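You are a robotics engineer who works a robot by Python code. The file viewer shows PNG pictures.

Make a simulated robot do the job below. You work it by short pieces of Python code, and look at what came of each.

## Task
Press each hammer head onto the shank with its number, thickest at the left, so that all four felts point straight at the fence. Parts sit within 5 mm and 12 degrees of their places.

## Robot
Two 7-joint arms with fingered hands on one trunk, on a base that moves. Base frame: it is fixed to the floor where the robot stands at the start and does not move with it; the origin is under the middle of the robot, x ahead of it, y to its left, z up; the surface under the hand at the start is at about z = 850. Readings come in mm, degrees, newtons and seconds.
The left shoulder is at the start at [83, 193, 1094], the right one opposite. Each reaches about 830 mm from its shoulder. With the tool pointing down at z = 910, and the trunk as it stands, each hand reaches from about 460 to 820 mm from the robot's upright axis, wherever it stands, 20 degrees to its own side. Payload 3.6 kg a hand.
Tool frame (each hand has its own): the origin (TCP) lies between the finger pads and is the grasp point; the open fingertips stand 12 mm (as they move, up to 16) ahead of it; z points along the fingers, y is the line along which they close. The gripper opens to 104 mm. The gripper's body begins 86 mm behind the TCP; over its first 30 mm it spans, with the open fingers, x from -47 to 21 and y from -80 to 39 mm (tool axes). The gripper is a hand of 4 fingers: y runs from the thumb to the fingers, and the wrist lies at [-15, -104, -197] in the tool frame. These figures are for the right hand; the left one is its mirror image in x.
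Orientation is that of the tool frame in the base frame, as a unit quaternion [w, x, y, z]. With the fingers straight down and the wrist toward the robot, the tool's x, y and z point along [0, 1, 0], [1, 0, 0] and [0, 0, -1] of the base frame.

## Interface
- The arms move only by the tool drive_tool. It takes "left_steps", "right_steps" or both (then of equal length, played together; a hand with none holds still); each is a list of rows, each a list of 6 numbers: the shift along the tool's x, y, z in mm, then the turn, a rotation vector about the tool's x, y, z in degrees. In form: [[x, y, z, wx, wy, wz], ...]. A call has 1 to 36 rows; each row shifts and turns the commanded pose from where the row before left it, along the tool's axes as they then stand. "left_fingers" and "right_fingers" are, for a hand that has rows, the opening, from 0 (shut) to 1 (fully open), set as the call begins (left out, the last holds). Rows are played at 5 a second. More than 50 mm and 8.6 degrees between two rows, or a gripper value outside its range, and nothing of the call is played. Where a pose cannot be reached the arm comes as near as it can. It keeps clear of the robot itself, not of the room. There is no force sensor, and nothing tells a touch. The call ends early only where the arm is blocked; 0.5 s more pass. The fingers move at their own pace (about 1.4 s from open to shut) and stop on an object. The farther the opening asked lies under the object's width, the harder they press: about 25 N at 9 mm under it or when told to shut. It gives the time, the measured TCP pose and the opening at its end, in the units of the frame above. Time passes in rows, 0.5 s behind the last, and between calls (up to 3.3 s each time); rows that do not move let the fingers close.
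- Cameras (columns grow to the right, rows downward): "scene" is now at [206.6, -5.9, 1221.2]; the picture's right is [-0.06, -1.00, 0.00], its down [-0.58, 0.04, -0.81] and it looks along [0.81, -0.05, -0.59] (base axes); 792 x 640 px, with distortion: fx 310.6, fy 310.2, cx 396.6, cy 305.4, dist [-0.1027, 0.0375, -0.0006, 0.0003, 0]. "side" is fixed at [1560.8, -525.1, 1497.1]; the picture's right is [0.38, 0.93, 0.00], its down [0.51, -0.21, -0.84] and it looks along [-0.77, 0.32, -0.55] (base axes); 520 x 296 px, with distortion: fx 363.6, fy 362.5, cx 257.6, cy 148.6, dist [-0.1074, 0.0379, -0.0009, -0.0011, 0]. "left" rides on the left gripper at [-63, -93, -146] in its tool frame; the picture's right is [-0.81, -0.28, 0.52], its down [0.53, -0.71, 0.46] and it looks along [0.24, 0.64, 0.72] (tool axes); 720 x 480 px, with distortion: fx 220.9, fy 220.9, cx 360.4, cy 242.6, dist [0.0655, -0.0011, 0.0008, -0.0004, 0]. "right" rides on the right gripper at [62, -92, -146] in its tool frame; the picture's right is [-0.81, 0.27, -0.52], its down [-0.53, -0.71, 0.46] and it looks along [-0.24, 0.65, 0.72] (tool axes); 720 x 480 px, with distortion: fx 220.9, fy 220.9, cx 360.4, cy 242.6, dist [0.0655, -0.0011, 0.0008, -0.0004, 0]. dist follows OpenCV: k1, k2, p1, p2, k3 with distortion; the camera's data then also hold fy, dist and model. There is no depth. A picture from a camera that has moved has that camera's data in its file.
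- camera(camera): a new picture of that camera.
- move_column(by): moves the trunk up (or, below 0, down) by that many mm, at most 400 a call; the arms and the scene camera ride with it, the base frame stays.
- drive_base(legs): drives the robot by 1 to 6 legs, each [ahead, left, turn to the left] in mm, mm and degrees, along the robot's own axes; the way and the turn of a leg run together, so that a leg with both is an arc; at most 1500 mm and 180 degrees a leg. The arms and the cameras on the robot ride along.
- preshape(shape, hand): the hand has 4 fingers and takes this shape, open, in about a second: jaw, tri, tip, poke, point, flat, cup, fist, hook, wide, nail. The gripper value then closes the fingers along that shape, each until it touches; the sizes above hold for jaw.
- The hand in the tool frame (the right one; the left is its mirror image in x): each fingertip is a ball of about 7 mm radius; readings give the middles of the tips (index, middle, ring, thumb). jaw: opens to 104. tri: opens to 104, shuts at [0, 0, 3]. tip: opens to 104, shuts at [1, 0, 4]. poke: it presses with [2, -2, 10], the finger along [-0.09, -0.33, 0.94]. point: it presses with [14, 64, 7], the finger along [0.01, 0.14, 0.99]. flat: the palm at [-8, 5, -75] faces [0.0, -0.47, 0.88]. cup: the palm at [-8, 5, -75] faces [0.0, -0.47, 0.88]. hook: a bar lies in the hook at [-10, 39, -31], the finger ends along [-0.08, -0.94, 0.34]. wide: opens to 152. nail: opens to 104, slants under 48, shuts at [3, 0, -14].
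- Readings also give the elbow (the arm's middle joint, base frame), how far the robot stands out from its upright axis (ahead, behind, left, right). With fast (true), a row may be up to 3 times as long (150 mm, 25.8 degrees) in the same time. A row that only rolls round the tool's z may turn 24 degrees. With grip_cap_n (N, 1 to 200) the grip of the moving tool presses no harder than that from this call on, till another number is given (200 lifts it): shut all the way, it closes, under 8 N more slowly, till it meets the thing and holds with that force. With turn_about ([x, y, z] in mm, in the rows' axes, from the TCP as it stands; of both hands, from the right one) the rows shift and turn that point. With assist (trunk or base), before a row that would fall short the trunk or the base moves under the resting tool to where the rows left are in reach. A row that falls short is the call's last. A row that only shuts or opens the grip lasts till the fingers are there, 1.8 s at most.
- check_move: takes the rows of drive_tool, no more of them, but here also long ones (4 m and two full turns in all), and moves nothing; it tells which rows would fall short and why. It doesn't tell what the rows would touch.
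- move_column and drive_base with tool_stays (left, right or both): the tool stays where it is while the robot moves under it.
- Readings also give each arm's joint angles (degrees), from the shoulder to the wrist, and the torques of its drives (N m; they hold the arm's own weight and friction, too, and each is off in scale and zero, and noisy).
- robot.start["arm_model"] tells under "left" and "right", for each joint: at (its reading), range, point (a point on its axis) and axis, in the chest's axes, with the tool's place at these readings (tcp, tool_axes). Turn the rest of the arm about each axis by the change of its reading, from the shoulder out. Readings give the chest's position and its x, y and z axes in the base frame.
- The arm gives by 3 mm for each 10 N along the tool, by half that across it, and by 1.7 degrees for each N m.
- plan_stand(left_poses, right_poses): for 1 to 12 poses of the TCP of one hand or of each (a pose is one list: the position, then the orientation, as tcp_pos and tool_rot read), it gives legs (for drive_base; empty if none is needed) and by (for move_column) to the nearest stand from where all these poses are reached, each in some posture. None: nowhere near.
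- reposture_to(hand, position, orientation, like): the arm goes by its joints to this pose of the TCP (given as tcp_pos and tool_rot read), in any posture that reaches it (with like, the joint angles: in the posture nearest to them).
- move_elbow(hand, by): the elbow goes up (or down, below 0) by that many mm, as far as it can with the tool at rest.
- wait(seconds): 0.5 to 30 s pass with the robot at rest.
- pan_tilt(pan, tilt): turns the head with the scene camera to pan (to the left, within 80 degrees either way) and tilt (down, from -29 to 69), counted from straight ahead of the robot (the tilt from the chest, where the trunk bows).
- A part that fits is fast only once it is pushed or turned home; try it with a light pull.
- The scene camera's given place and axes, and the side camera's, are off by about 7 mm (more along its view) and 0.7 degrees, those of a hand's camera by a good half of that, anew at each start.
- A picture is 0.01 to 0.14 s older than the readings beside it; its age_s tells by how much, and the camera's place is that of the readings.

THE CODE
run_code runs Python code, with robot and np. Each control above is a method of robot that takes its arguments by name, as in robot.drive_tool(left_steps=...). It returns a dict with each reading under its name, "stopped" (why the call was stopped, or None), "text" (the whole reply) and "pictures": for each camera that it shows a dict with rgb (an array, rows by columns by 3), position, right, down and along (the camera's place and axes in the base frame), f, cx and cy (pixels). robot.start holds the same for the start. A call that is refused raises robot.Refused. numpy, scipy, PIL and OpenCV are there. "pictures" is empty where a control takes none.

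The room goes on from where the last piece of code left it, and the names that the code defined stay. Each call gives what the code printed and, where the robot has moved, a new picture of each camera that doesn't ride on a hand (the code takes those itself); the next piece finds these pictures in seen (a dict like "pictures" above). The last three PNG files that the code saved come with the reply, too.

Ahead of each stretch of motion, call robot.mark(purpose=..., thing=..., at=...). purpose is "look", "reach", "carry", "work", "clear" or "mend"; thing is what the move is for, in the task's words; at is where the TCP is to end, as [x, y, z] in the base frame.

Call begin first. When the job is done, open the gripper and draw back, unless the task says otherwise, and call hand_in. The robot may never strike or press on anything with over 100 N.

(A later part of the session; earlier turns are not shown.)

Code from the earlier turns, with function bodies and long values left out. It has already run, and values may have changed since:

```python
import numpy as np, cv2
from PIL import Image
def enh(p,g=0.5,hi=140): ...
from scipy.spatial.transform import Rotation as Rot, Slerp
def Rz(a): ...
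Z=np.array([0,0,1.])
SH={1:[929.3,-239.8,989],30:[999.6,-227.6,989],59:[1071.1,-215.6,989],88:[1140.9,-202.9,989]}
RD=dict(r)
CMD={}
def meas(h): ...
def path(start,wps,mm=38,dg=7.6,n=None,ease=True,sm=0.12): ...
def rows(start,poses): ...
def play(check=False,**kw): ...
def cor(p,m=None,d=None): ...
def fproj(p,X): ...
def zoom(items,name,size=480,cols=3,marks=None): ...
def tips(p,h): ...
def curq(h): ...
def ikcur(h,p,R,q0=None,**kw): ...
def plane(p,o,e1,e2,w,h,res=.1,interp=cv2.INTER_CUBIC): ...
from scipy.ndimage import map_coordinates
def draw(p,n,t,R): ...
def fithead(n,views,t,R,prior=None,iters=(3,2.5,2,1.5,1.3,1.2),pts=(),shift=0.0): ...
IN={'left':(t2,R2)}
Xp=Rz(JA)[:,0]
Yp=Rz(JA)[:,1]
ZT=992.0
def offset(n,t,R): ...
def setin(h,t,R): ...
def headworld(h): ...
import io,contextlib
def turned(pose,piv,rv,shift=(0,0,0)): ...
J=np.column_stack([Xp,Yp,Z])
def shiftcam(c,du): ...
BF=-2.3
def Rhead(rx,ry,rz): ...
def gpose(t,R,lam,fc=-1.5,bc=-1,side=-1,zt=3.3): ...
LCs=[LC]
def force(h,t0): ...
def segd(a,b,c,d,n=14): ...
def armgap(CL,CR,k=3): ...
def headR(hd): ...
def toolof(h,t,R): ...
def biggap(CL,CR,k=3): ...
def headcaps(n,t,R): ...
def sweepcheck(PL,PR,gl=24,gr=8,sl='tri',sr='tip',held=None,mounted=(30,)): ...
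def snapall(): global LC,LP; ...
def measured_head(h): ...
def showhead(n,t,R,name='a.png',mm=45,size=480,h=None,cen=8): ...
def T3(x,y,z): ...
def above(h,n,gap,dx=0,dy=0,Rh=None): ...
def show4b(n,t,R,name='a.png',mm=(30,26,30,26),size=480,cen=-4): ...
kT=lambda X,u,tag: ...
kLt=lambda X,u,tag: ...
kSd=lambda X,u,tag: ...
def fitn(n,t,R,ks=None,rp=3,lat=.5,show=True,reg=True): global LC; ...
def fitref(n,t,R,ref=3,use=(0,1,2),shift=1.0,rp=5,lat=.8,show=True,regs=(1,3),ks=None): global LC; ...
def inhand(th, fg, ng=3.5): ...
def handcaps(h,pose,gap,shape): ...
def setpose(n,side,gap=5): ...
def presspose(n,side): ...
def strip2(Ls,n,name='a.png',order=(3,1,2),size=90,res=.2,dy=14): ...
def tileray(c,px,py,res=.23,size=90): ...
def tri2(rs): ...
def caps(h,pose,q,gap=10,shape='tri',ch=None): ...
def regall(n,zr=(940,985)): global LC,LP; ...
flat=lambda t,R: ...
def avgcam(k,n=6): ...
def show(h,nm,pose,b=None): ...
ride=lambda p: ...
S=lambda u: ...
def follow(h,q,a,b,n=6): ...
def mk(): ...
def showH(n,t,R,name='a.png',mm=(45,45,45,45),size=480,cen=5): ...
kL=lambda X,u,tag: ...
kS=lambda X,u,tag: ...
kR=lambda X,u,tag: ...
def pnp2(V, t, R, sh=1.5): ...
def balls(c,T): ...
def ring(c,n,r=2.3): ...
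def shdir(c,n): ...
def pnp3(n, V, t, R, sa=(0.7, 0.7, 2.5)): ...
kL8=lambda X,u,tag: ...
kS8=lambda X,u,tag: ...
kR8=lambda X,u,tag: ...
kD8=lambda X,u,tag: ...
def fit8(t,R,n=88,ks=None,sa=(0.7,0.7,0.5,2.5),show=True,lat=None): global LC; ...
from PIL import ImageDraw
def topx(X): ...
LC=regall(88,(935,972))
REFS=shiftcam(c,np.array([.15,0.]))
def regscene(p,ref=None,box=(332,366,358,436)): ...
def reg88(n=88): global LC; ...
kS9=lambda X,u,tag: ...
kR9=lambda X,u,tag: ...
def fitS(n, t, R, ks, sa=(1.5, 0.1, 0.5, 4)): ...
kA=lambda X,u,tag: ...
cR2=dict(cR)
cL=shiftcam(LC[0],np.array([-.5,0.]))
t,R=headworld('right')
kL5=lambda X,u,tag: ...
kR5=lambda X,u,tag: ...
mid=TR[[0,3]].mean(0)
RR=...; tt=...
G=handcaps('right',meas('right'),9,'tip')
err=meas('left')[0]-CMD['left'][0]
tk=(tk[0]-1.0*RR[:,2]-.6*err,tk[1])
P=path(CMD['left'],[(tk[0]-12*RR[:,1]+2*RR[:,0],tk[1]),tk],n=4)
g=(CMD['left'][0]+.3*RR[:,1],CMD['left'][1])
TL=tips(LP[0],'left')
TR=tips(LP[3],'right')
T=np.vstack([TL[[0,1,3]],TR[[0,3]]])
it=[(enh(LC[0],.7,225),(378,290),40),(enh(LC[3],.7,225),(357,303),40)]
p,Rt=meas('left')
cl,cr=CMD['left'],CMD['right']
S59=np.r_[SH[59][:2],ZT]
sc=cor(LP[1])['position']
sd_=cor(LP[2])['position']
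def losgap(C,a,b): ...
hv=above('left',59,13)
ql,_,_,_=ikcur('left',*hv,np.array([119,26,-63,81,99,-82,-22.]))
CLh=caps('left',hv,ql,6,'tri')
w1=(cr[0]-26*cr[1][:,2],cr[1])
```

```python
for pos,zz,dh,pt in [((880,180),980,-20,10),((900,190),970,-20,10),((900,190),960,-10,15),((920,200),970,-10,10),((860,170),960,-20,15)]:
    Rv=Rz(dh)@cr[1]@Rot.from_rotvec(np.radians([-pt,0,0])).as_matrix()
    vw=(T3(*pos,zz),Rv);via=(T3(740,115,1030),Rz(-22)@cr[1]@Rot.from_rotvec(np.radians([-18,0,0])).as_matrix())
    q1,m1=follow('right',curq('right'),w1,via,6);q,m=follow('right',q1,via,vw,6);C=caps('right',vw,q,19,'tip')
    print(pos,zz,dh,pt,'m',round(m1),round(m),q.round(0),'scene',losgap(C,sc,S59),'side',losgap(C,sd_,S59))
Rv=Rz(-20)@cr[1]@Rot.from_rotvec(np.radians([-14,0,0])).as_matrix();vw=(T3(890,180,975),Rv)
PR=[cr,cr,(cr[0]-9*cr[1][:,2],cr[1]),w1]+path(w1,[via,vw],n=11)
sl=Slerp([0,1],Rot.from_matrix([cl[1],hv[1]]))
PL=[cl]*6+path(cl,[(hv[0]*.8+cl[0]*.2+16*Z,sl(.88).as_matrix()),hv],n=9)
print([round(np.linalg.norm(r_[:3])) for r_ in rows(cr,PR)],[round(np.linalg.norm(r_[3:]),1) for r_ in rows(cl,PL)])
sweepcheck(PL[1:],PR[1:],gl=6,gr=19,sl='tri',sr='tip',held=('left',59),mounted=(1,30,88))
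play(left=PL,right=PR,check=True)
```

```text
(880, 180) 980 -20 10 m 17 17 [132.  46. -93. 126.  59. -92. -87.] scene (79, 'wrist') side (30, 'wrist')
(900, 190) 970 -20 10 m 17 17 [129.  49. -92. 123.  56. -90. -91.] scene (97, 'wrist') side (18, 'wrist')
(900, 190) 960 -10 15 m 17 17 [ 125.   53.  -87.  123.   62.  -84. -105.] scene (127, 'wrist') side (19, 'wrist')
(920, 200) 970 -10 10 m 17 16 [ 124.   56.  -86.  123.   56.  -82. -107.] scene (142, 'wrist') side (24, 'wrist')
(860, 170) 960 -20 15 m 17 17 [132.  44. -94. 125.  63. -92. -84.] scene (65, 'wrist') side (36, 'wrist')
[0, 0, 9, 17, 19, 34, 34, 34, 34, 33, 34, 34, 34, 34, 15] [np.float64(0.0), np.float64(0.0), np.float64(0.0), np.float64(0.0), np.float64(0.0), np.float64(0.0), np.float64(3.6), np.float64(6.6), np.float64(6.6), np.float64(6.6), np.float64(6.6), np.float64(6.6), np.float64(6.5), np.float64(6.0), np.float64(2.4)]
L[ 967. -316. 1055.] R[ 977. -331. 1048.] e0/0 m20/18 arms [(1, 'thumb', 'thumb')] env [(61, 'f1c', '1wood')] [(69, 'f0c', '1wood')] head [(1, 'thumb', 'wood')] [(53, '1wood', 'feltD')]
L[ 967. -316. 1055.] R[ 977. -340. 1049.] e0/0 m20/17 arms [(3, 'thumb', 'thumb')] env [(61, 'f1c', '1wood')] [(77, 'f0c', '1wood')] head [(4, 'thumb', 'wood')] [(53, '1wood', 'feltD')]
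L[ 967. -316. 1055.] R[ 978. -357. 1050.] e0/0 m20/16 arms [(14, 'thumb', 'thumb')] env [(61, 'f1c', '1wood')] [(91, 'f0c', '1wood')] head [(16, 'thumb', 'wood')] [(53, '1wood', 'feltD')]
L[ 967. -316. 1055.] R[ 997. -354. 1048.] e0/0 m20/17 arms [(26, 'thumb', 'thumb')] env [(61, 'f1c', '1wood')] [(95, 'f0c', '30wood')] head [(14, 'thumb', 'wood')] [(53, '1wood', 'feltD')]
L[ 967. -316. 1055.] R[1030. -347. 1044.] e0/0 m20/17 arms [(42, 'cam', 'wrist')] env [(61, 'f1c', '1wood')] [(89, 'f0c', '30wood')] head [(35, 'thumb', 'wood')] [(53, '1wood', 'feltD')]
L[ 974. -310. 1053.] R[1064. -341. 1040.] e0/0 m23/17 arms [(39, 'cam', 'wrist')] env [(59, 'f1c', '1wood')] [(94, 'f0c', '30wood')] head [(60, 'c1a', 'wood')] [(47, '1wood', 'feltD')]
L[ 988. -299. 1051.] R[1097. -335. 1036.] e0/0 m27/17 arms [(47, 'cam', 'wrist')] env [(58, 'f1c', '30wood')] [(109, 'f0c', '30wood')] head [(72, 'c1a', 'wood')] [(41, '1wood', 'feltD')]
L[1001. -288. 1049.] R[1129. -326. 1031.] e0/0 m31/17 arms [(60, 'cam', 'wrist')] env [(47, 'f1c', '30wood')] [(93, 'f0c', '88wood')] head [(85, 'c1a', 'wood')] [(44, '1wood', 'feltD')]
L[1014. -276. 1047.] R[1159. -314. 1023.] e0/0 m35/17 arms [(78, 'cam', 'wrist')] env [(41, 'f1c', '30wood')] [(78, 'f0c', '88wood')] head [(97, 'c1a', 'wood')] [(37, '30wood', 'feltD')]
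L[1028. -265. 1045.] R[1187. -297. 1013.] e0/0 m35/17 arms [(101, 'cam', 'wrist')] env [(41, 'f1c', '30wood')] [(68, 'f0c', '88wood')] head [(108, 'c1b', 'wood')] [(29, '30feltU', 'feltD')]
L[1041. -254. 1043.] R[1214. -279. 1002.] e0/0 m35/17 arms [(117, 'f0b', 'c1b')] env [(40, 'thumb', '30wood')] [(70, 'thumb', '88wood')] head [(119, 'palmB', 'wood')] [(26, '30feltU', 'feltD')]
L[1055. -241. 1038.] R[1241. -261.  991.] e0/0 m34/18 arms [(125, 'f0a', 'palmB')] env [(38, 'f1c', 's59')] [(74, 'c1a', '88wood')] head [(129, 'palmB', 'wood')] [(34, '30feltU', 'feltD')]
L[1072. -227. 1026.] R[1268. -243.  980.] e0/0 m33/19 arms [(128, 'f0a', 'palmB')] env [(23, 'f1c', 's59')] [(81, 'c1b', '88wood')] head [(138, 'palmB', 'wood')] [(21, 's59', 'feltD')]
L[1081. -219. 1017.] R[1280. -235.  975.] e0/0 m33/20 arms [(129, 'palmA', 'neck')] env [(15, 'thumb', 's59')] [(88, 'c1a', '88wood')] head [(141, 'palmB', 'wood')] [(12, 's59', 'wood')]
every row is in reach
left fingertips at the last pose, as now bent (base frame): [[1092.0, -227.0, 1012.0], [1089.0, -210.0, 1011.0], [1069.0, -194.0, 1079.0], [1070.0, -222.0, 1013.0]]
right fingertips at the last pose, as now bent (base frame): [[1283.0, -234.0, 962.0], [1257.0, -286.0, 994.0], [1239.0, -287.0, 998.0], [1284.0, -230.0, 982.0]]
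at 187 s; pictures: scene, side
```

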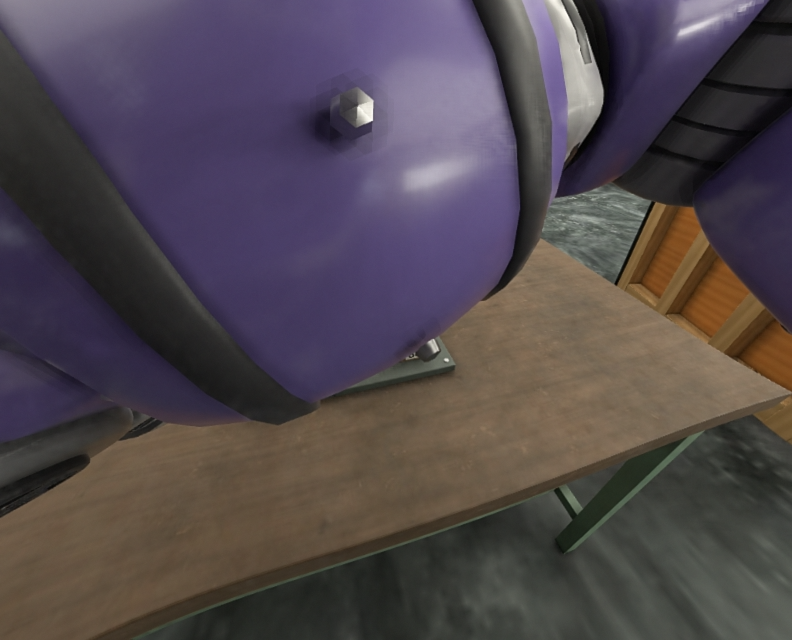

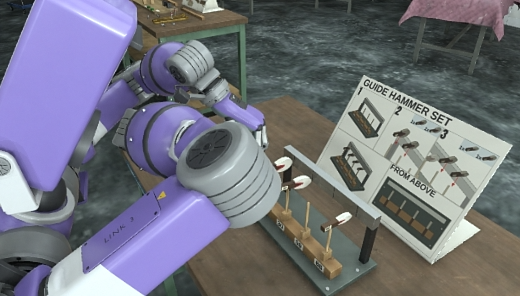

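```python
w1=(cr[0]-36*cr[1][:,2],cr[1])
PR=[cr,cr,(cr[0]-12*cr[1][:,2],cr[1]),w1]+path(w1,[via,vw],n=11)
robot.mark(purpose='carry',thing='hammer head 59',at=[float(x) for x in hv[0]])
play(left=PL,right=PR,right_fingers=0.18)
t0L=np.array(RD['left_joint torques']);print(RD['left_fingertips'])
snapall();LC=regall(59)
t5,R5=headworld('left');show4b(59,t5,R5,mm=(40,36,36,40),cen=5)
```

```text
t 191.2 rows 15 stopped None chest [1077.1, -718.5, 1106.6]
left tcp [1080.8 -220.8 1015.1] err [ 0.02 -1.38 -1.42] ang 0.24 gap 4.4 q [122.0, 26.0, -65.0, 78.0, 102.0, -81.0, -24.0] elbow [778.2, -400.0, 1100.1] tips [-7.9, 9.7, 4.2] [1.1, -10.2, 2.9] tq [14.62, -0.32, 4.21, 0.32, 0.46, 0.97, -0.06]
right tcp [1280.8 -234.4  971.6] err [ 0.81  0.12 -3.4 ] ang 0.58 gap 17.7 q [137.0, 48.0, -99.0, 123.0, 65.0, -86.0, -89.0] elbow [1488.9, -491.9, 1149.0] tips [-0.2, 17.2, 4.6] [-0.8, -17.9, 2.6] tq [11.36, -0.68, 6.62, 0.19, -0.66, -0.11, 0.11]
[[-7.9, 9.7, 4.2], [8.6, 10.9, 4.2], [25.0, -4.2, -65.2], [1.1, -10.2, 2.9]]
left 18 [-0.17  0.22  5.25] [0.75 0.97 0.26]
scene 8 [-1.24  0.09  4.82] [0.36 0.03 0.32]
side 19 [0.12 0.01 5.09] [0.23 0.02 0.26]
right no shank
at 191 s; pictures: scene, side, a.png
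```

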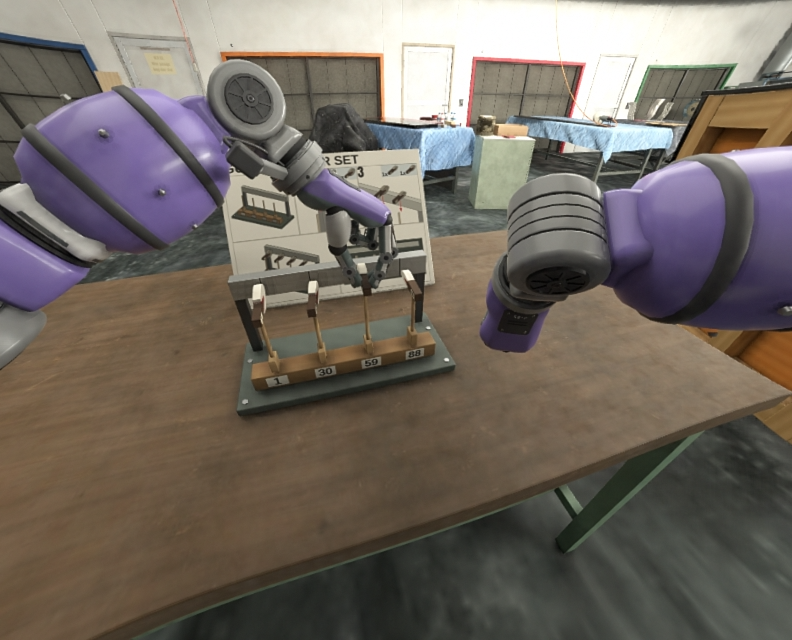

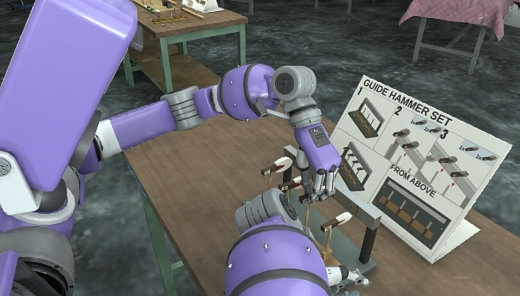

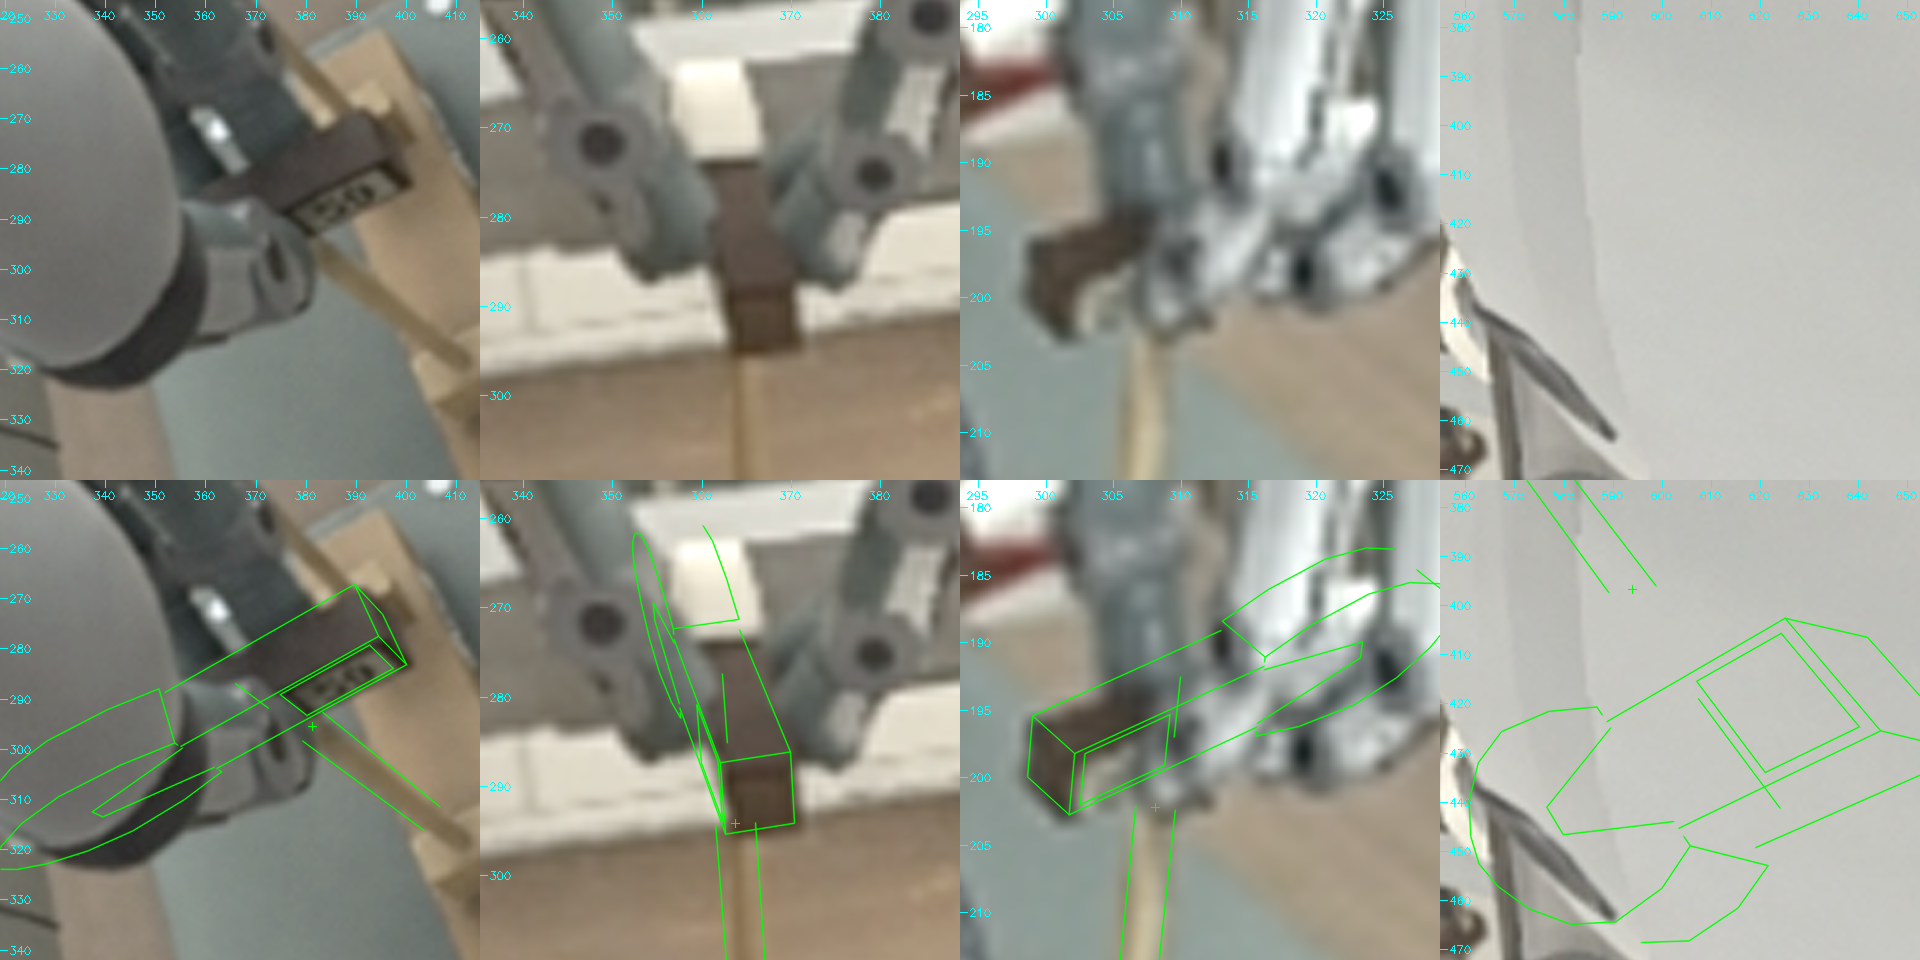

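```python
def rect(c,n,hz=-8,w=30,h=70,res=.08,lines=()):
    S_=np.r_[SH[n][:2],ZT];d=S_-c['position'];d[2]=0;d/=np.linalg.norm(d);u=np.cross(d,Z)
    im=Image.fromarray(np.clip(plane(enh(c,.8,225),S_+hz*Z,u,Z,w,h,res),0,255).astype(np.uint8));dr=ImageDraw.Draw(im)
    def topx(X):
        r=X-c['position'];s=((S_-c['position'])@d)/(r@d);Y=c['position']+s*r-(S_+hz*Z);return ((Y@u+w/2)/res,(h/2-Y[2])/res)
    for A,B in lines: dr.line([topx(A),topx(B)],fill=(0,255,0))
    for s_ in (-2.65,2.65):
        for z in (0,-12,-24,-36): dr.line([topx(S_+s_*u+z*Z),topx(S_+s_*u+(z-4)*Z)],fill=(0,255,255))
    return np.array(im)
a5=avgcam('scene',5);a5['rgb']=a5['rgb'].astype(np.uint8);cN=regscene(a5)
Image.fromarray(np.hstack([rect(REFS,59,hz=-30,h=90),rect(cN,59,hz=-30,h=90),rect(cN,30,hz=-30,h=90),rect(cN,88,hz=-30,h=90),rect(cN,1,hz=-30,h=90)])).save('a.png')
xs=np.arange(-6,6.01,.5);d=S59-cN['position'];d[2]=0;d/=np.linalg.norm(d);u=np.cross(d,Z)
for c_,z in ((REFS,988),(REFS,935),(cN,935)):
    pr=np.mean([[map_coordinates(c_['rgb'][...,k].astype(float),fproj(c_,np.array([np.r_[S59[:2],z+dz]+x*u for x in xs]))[:,::-1].T,order=1) for k in (0,2)] for dz in range(-2,3)],0)
    print(z,pr[0].round(0).astype(int));print('   ',pr[1].round(0).astype(int))
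```

```text
scene shift [ 0.11 -0.59] 0.935
988 [ 76  77  80  84  89  96 102 105 108 111 117 122 126 127 127 118 107  96
  91  87  84  83  82  81  81]
    [46 46 47 49 52 56 60 61 62 64 69 73 77 79 81 74 65 57 54 51 50 51 51 51
 51]
935 [ 97  98  98  96  93  91  91  91  93 103 113 123 131 139 142 133 124 116
 108 100  96  95  94  94  94]
    [86 85 83 76 70 63 58 54 51 59 67 75 84 94 99 95 91 88 85 82 82 83 85 86
 86]
935 [111 113 113 109 105 101  96  91  92 100 108 116 124 133 134 131 128 123
 119 114 112 111 110 110 110]
    [ 99  97  94  86  78  69  60  51  50  56  62  71  81  91  95  97  99  99
  99  98  99 100 101 102 102]
at 191 s; pictures: a.png
```

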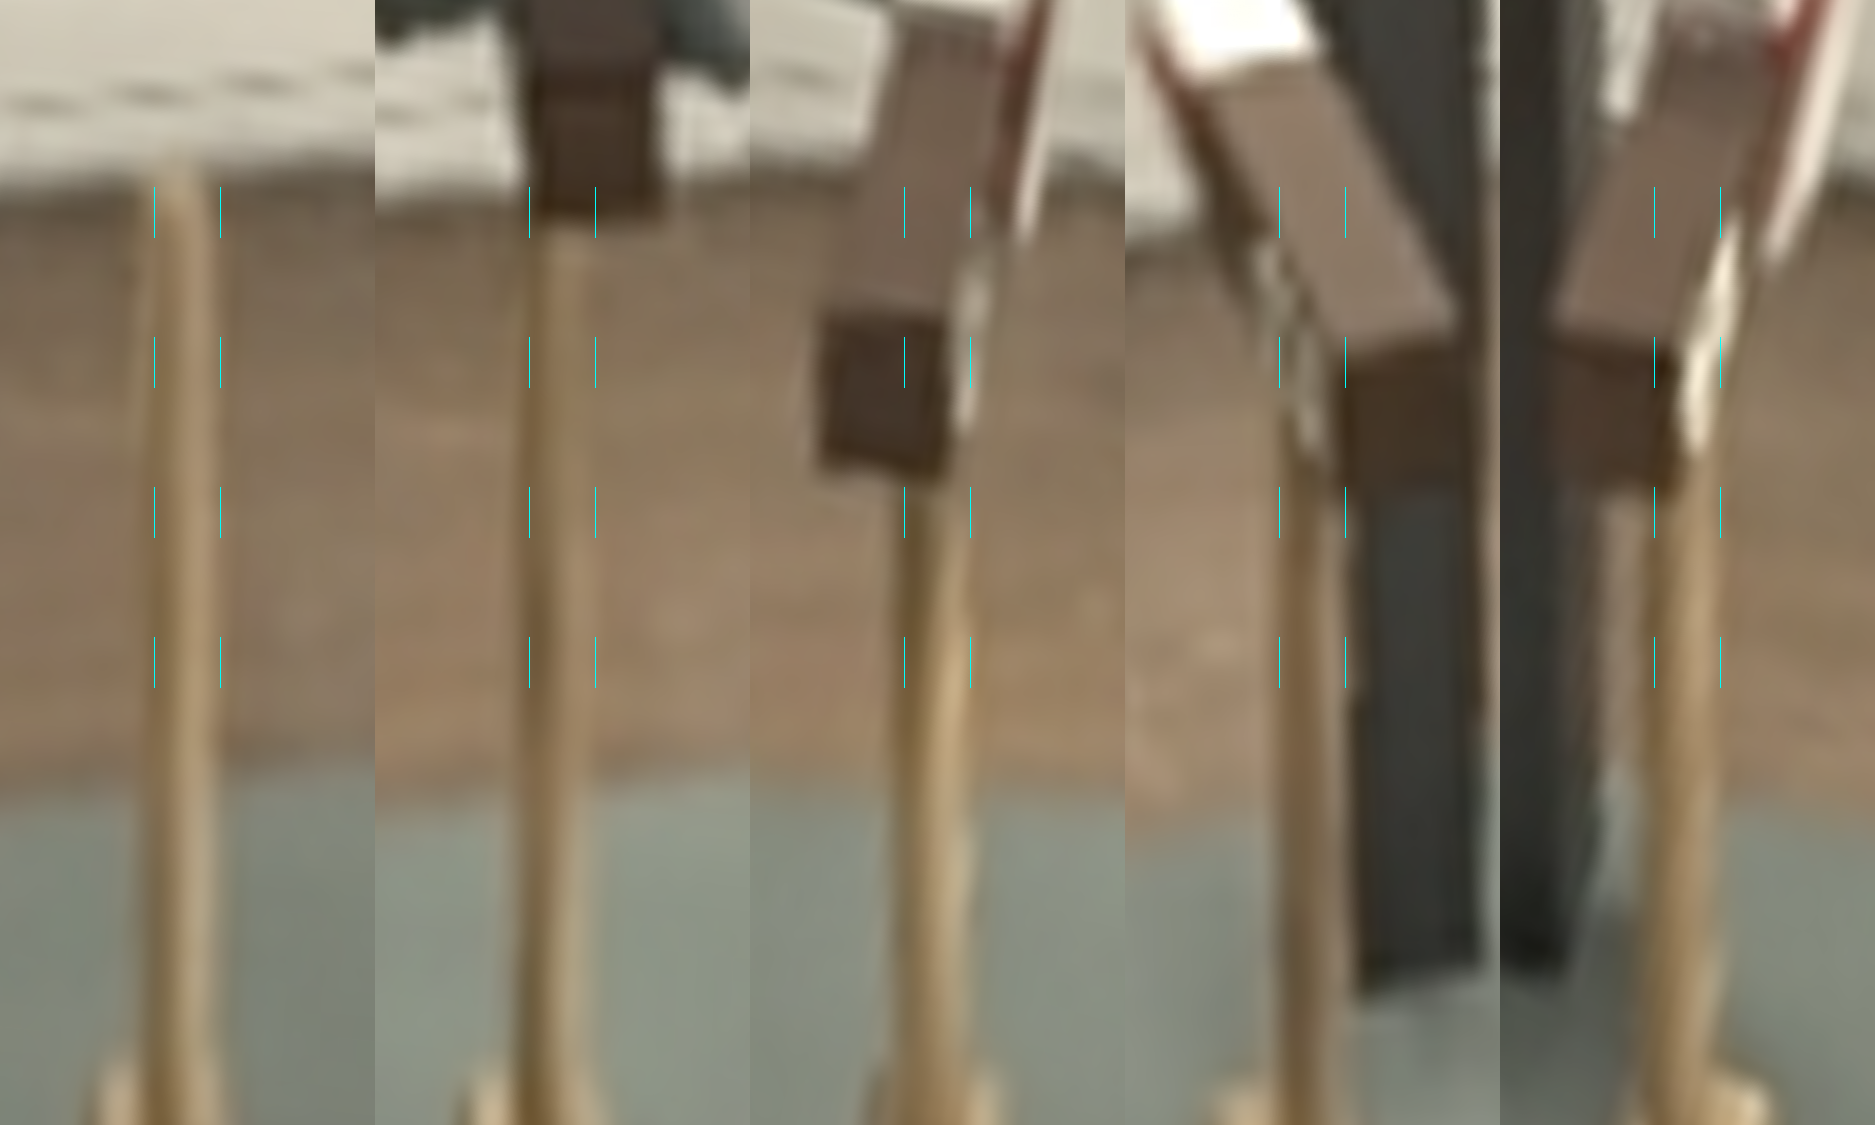

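```python
REF59=shiftcam(cN,np.array([-.5,0.]));REF59['rgb']=a5['rgb']
def reg59(new=True):
    global LC
    if new: snapall()
    LC=[cor(p) for p in LP]
    with contextlib.redirect_stdout(io.StringIO()): L=regall(59,(935,975))
    LC=[L[0],regscene(LP[1],REF59,box=(340,380,262,420)),shiftcam(LC[2],np.array([.12,.01])),L[3]];LCs[-1]=LC
reg59(False)
kL9=lambda X,u,tag:(tag in('wood','woodfar') and (X[0]<-8 or X[2]<0 and X[0]<5)) or tag=='label' and X[0]<-9
kS5=lambda X,u,tag:(tag in('wood','woodfar') and X[0]<-17) or (tag in('felt','feltfar') and X[1]<-6 and (X[2]<0 or X[0]<13))
kD5=lambda X,u,tag:(tag in('wood','woodfar') and X[0]<-13)
vS=[((12,-7.8,5),(359.6,273.8)),((12,-7.8,-5),(366.8,273.5)),((-24,6,5),(363.2,295.6)),((-24,6,-5),(371.3,295.0)),((-24,-6,5),(362.4,288)),((-24,-6,-5),(370.8,287.3))]
vL=[((-24,-6,-5),(390.2,268.2)),((-24,6,5),(401.2,283.0)),((-22,-5,5),(394.3,279.3)),((-22,5,5),(398.6,283.7))]
vD=[((-24,6,-5),(301.5,203.3)),((-24,-6,5),(298.8,195.8))]
t5,R5,C3=pnp3(59,[(LC[0],vL),(LC[1],vS),(LC[2],vD)],t5,R5,sa=(2,.5,.5));offset(59,t5,R5)
t5,R5=fit8(t5,R5,n=59,ks=(kL9,kS5,kD5,None),sa=(2.5,.5,.5,1))
```

```text
scene shift [ 0.03 -0.01] 0.999
rms 0.75 sd [0.41 0.34 0.65 1.29 2.18 1.04] slide [ 0.5 -0.   0. ]
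mouth dX 1.27 dY 1.07 gap 10.43 | rot about X -3.6 Y -0.1 Z -3.7
n [76, 29, 14] rms 0.47 slide [-0.4  0.1 -0.2  0. ]
mouth dX 1.31 dY 1.04 gap 10.86 | rot about X -2.1 Y 0.0 Z -4.4
at 191 s; pictures: a.png
```

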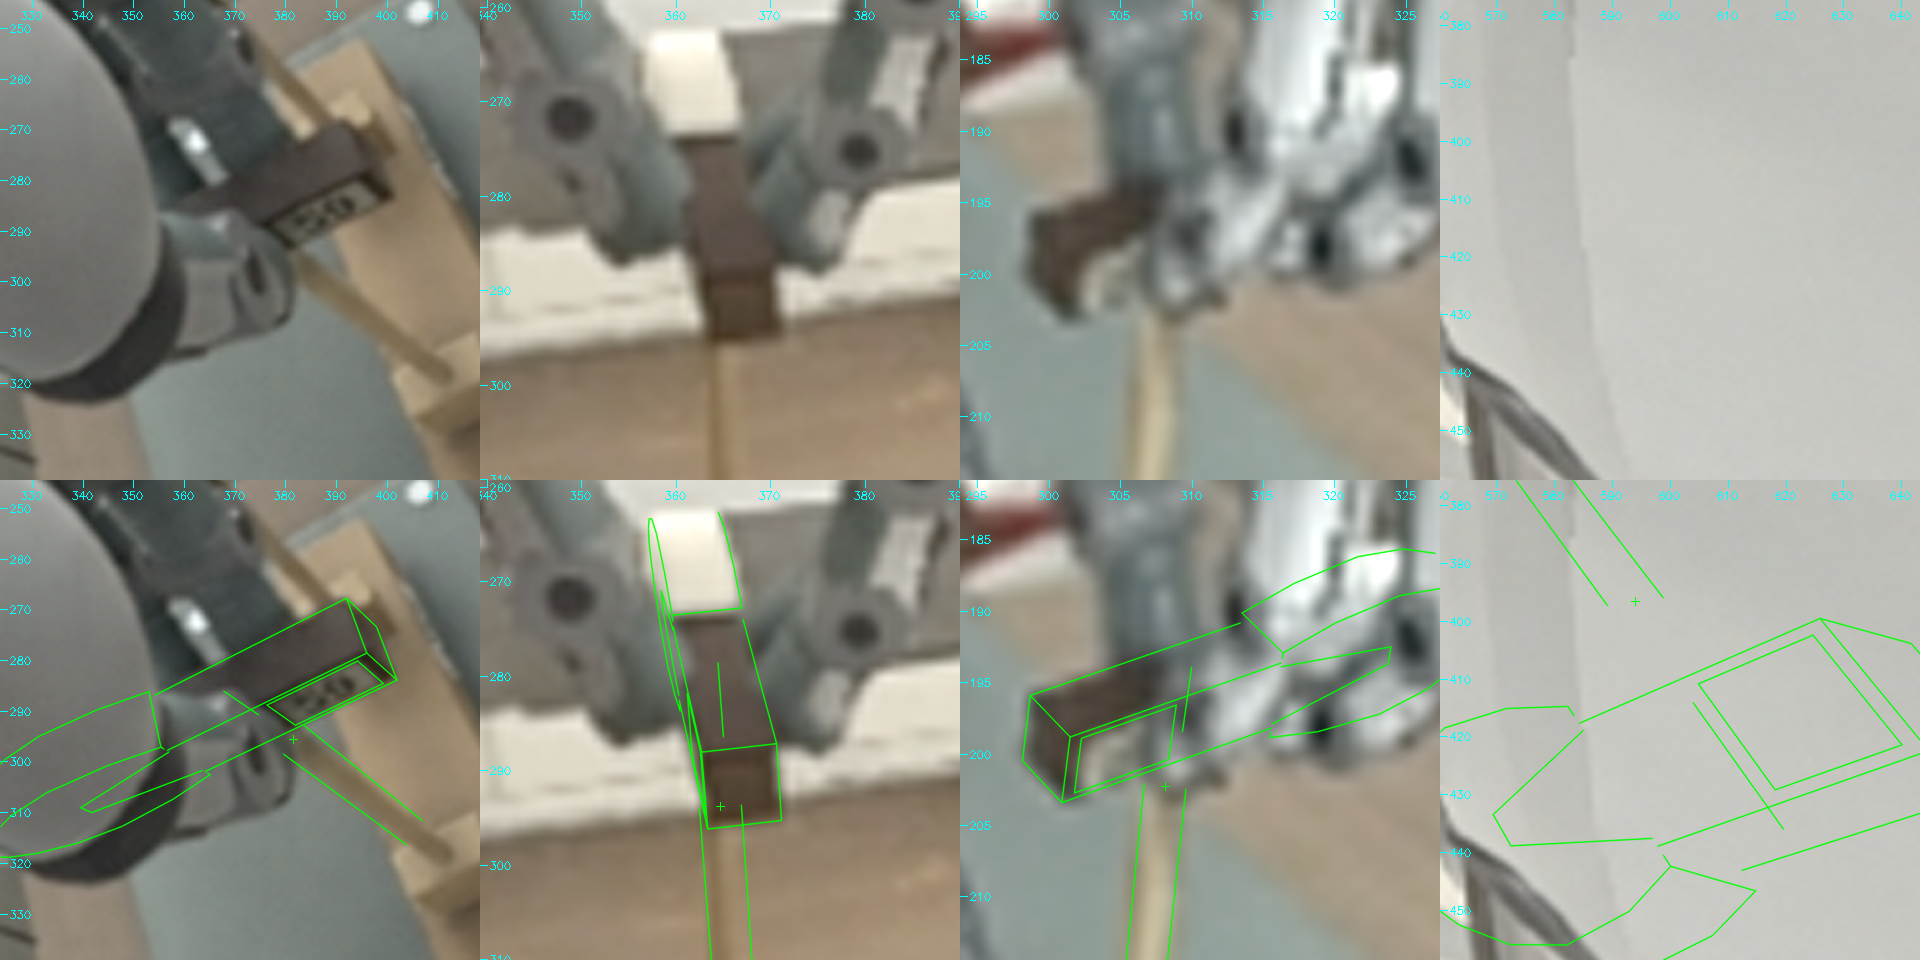

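```python
setin('left',t5,R5)
g=above('left',59,3.0,Rh=Rhead(1,0,0))
robot.mark(purpose='carry',thing='hammer head 59',at=[float(x) for x in g[0]])
play(left=path(CMD['left'],[(g[0]+3*Z,g[1]),g],n=3))
t0L=np.array(RD['left_joint torques'])
reg59();t5,R5=headworld('left')
t5,R5=fit8(t5,R5,n=59,ks=(kL9,kS5,kD5,None),sa=(2.5,.5,.5,1))
```

```text
t 192.1 rows 3 stopped None chest [1077.1, -718.5, 1106.6]
left tcp [1078.7 -219.  1008.7] err [-0.59  0.14 -0.05] ang 0.33 gap 4.3 q [121.0, 29.0, -66.0, 85.0, 97.0, -76.0, -18.0] elbow [768.0, -407.2, 1098.7] tips [-9.2, 8.6, 4.3] [1.1, -10.2, 2.9] tq [14.42, -0.85, 4.51, 0.03, 0.39, 1.02, -0.09]
scene shift [-0.04  0.07] 0.972
n [74, 33, 13] rms 0.46 slide [-1.6  0.2 -0.2 -0. ]
mouth dX -0.20 dY 1.66 gap 4.82 | rot about X 1.8 Y 0.6 Z 0.7
at 192 s; pictures: scene, side, a.png
```

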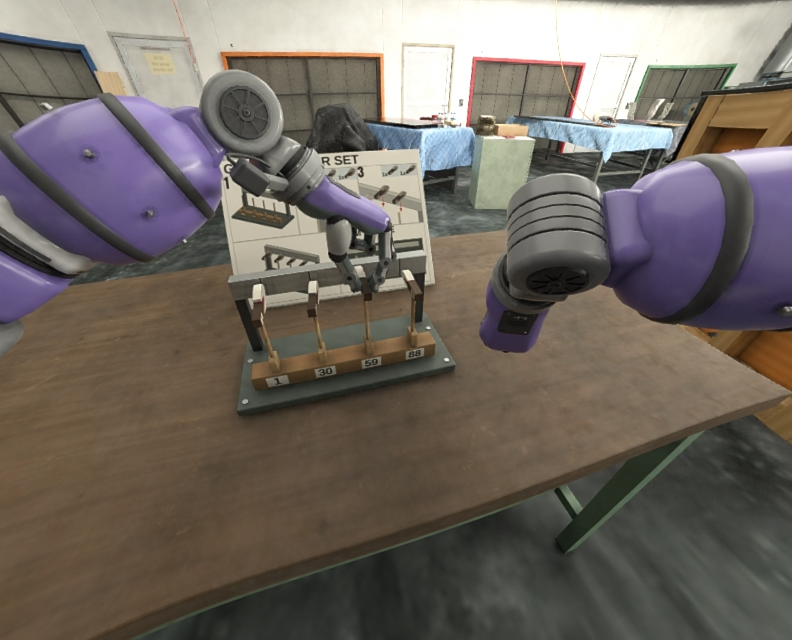

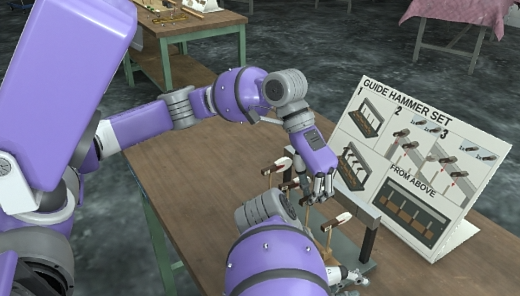

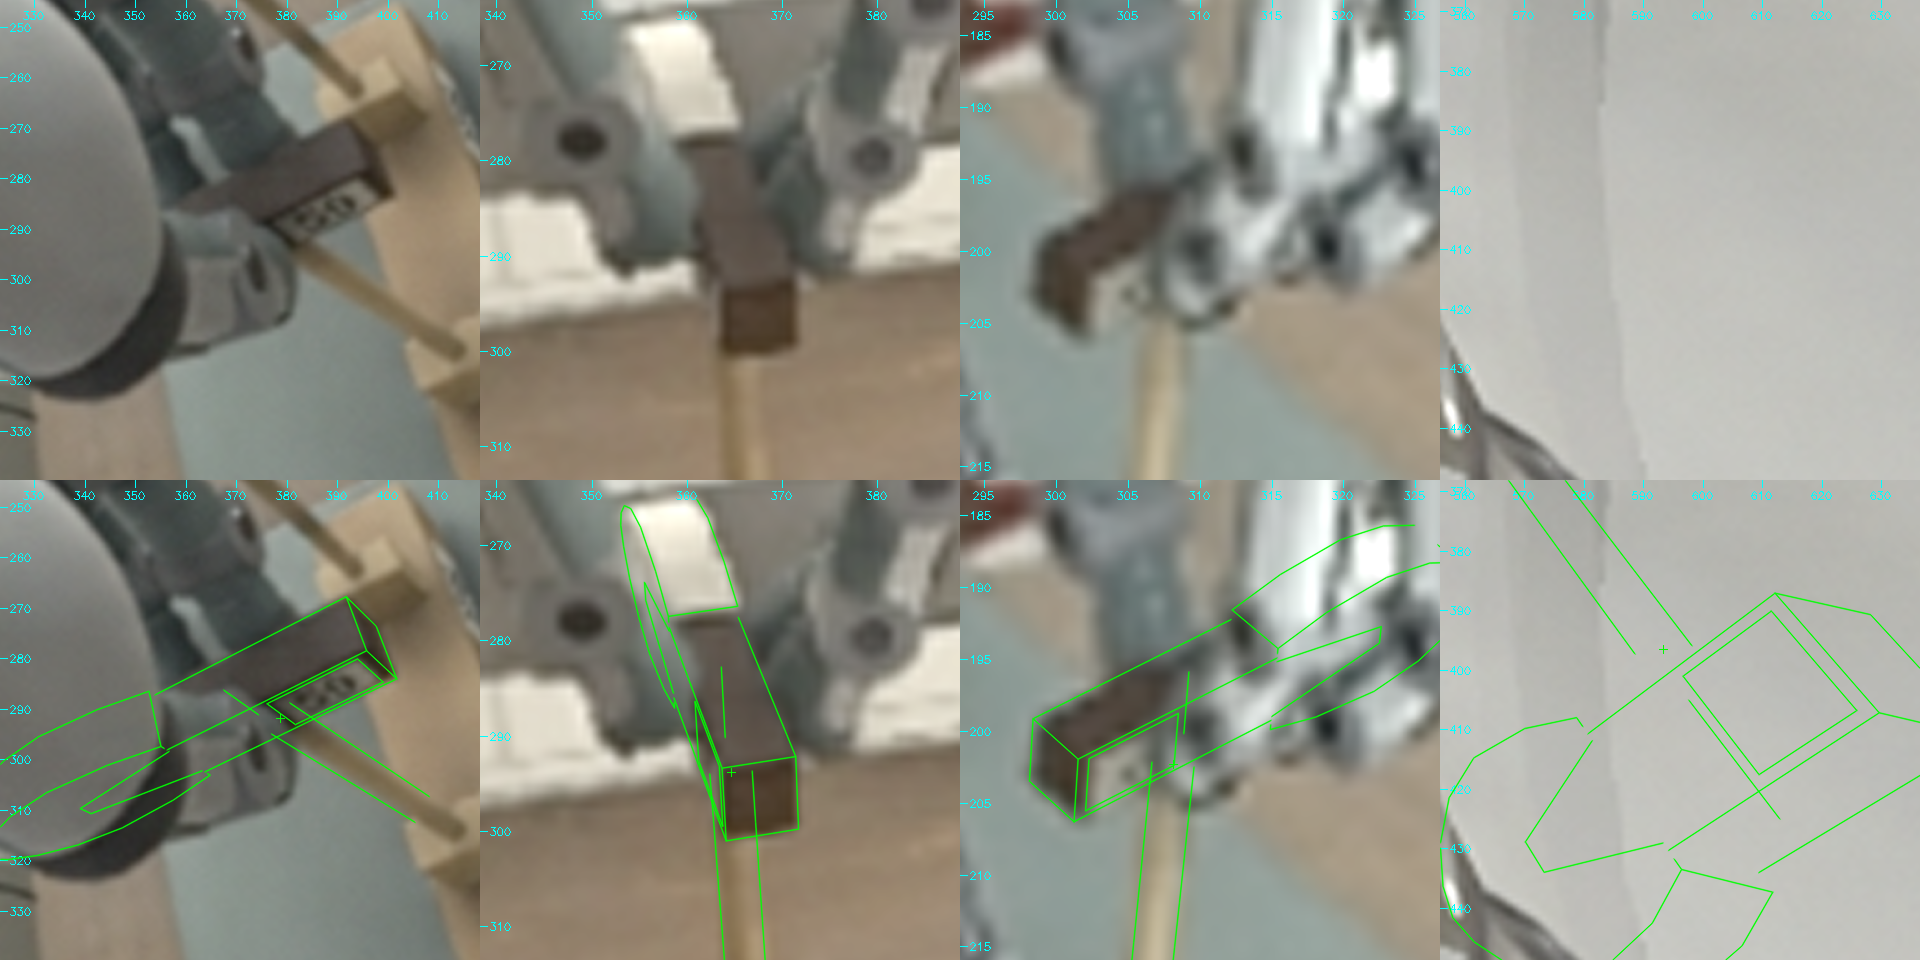

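```python
c0=CMD['left'];piv=t5+R5@[BF,6,0]
P=[turned(c0,piv,-.5*Z,.15*Xp+.5*Yp-d*Z) for d in (2,6.5,11)]
robot.mark(purpose='work',thing='hammer head 59',at=[float(x) for x in P[-1][0]])
play(left=P);print(force('left',t0L),RD['left_fingertips'])
reg59();t5,R5=fit8(t5-7*Z+.5*Yp,R5,n=59,ks=(kL9,kS5,kD5,None),sa=(2.5,.5,.5,1))
```

```text
t 193.0 rows 3 stopped None chest [1076.9, -719.0, 1106.7]
left tcp [1078.7 -218.9 1000.6] err [-0.68 -0.27  2.85] ang 0.45 gap 4.2 q [120.0, 29.0, -66.0, 85.0, 97.0, -76.0, -19.0] elbow [764.8, -406.9, 1088.7] tips [-9.2, 8.6, 4.3] [1.1, -10.2, 2.9] tq [11.97, -1.92, 2.6, 0.07, 0.39, 0.46, -0.07]
[-1.7  0.7  5.1] [[-9.2, 8.6, 4.3], [8.6, 10.9, 4.2], [25.0, -4.2, -65.2], [1.1, -10.2, 2.9]]
scene shift [ 0.12 -0.02] 0.977
n [73, 27, 14] rms 0.46 slide [-0.4  0.  -0.1 -0. ]
mouth dX -0.12 dY 2.13 gap -3.39 | rot about X -1.1 Y 1.0 Z -1.4
at 193 s; pictures: scene, side, a.png
```

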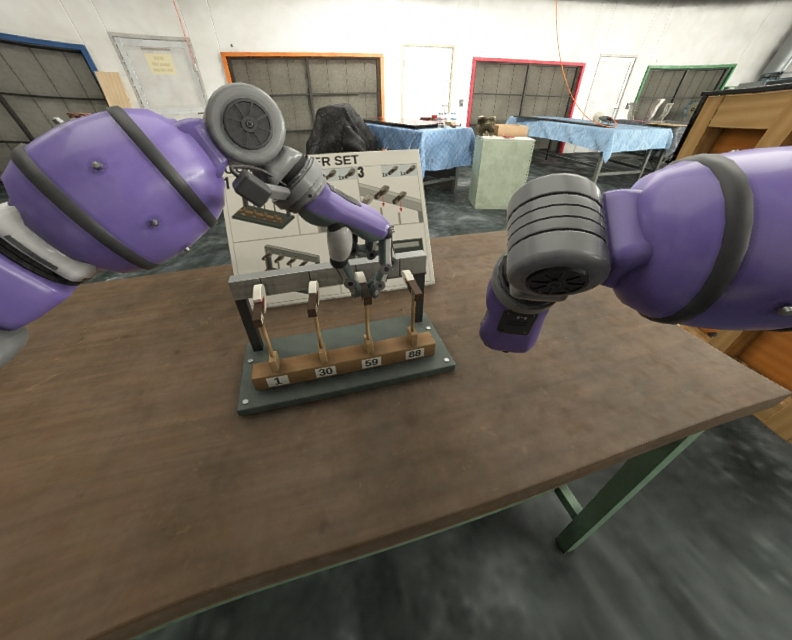

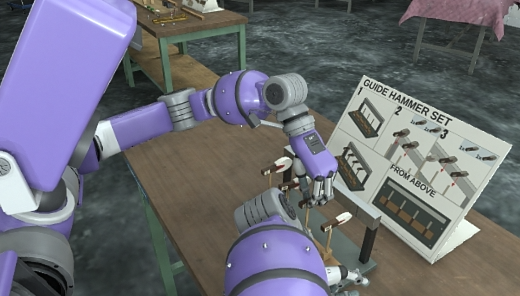

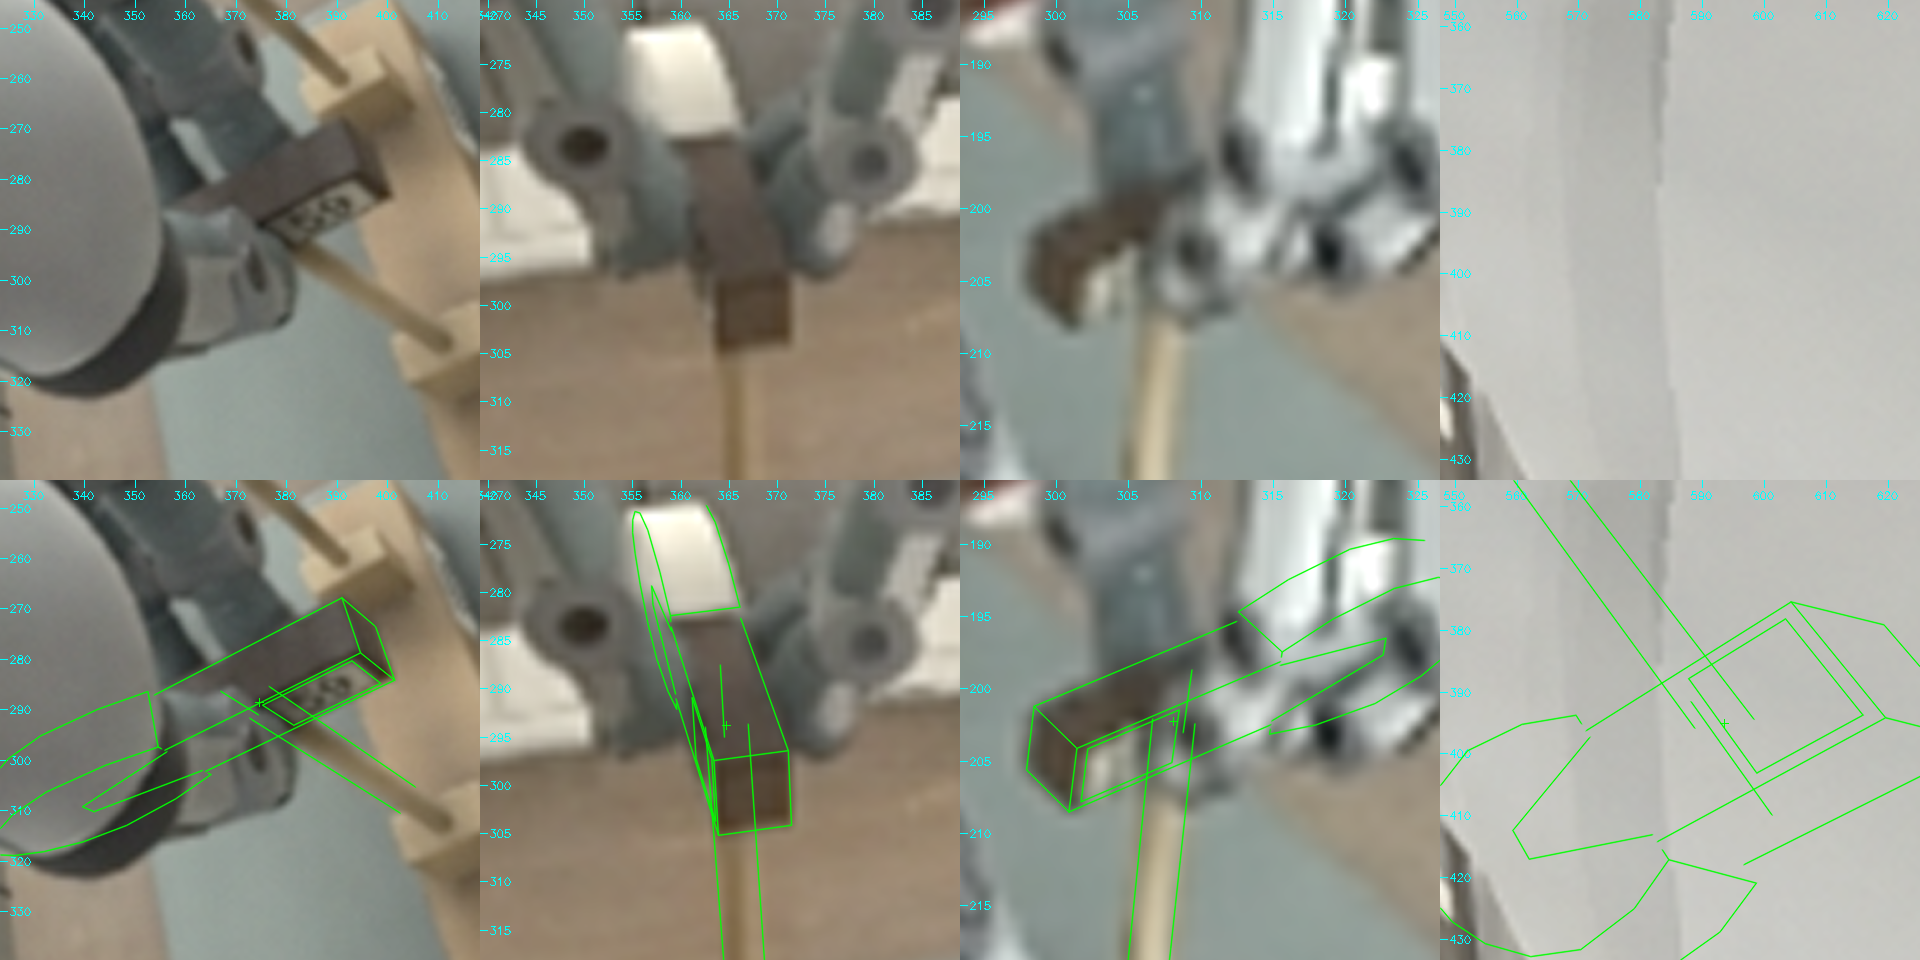

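```python
c0=CMD['left'];piv=S59
P=[turned(c0,piv,-3*Z+.4*Xp,-1.3*Z),turned(c0,piv,5*Z+.8*Xp,-2.6*Z),turned(c0,piv,1.2*Z+1.2*Xp,-3.8*Z)]
robot.mark(purpose='work',thing='hammer head 59',at=[float(x) for x in P[-1][0]])
play(left=P);print(force('left',t0L),RD['left_fingertips'])
reg59();t5,R5=fit8(t5-2.5*Z,R5,n=59,ks=(kL9,kS5,kD5,None),sa=(2.5,.5,.5,1))
```

```text
t 194.1 rows 3 stopped None chest [1076.9, -720.9, 1104.5]
left tcp [1077.9 -218.7  999.1] err [-1.42  0.04  5.08] ang 0.43 gap 5.7 q [120.0, 30.0, -66.0, 87.0, 95.0, -75.0, -17.0] elbow [762.4, -407.0, 1087.5] tips [-7.8, 9.0, 2.9] [0.1, -11.2, 2.9] tq [10.47, -2.24, 1.99, 0.06, 0.06, 0.29, -0.23]
[-2.8  0.1  7.8] [[-7.8, 9.0, 2.9], [7.3, 11.1, 3.4], [25.0, -4.2, -65.2], [0.1, -11.2, 2.9]]
scene shift [ 0.   -0.28] 0.985
n [74, 31, 13] rms 0.43 slide [ 1.3 -0.  -0.1  0. ]
mouth dX -0.70 dY 2.22 gap -5.03 | rot about X -1.6 Y 3.2 Z 0.9
at 194 s; pictures: scene, side, a.png
```

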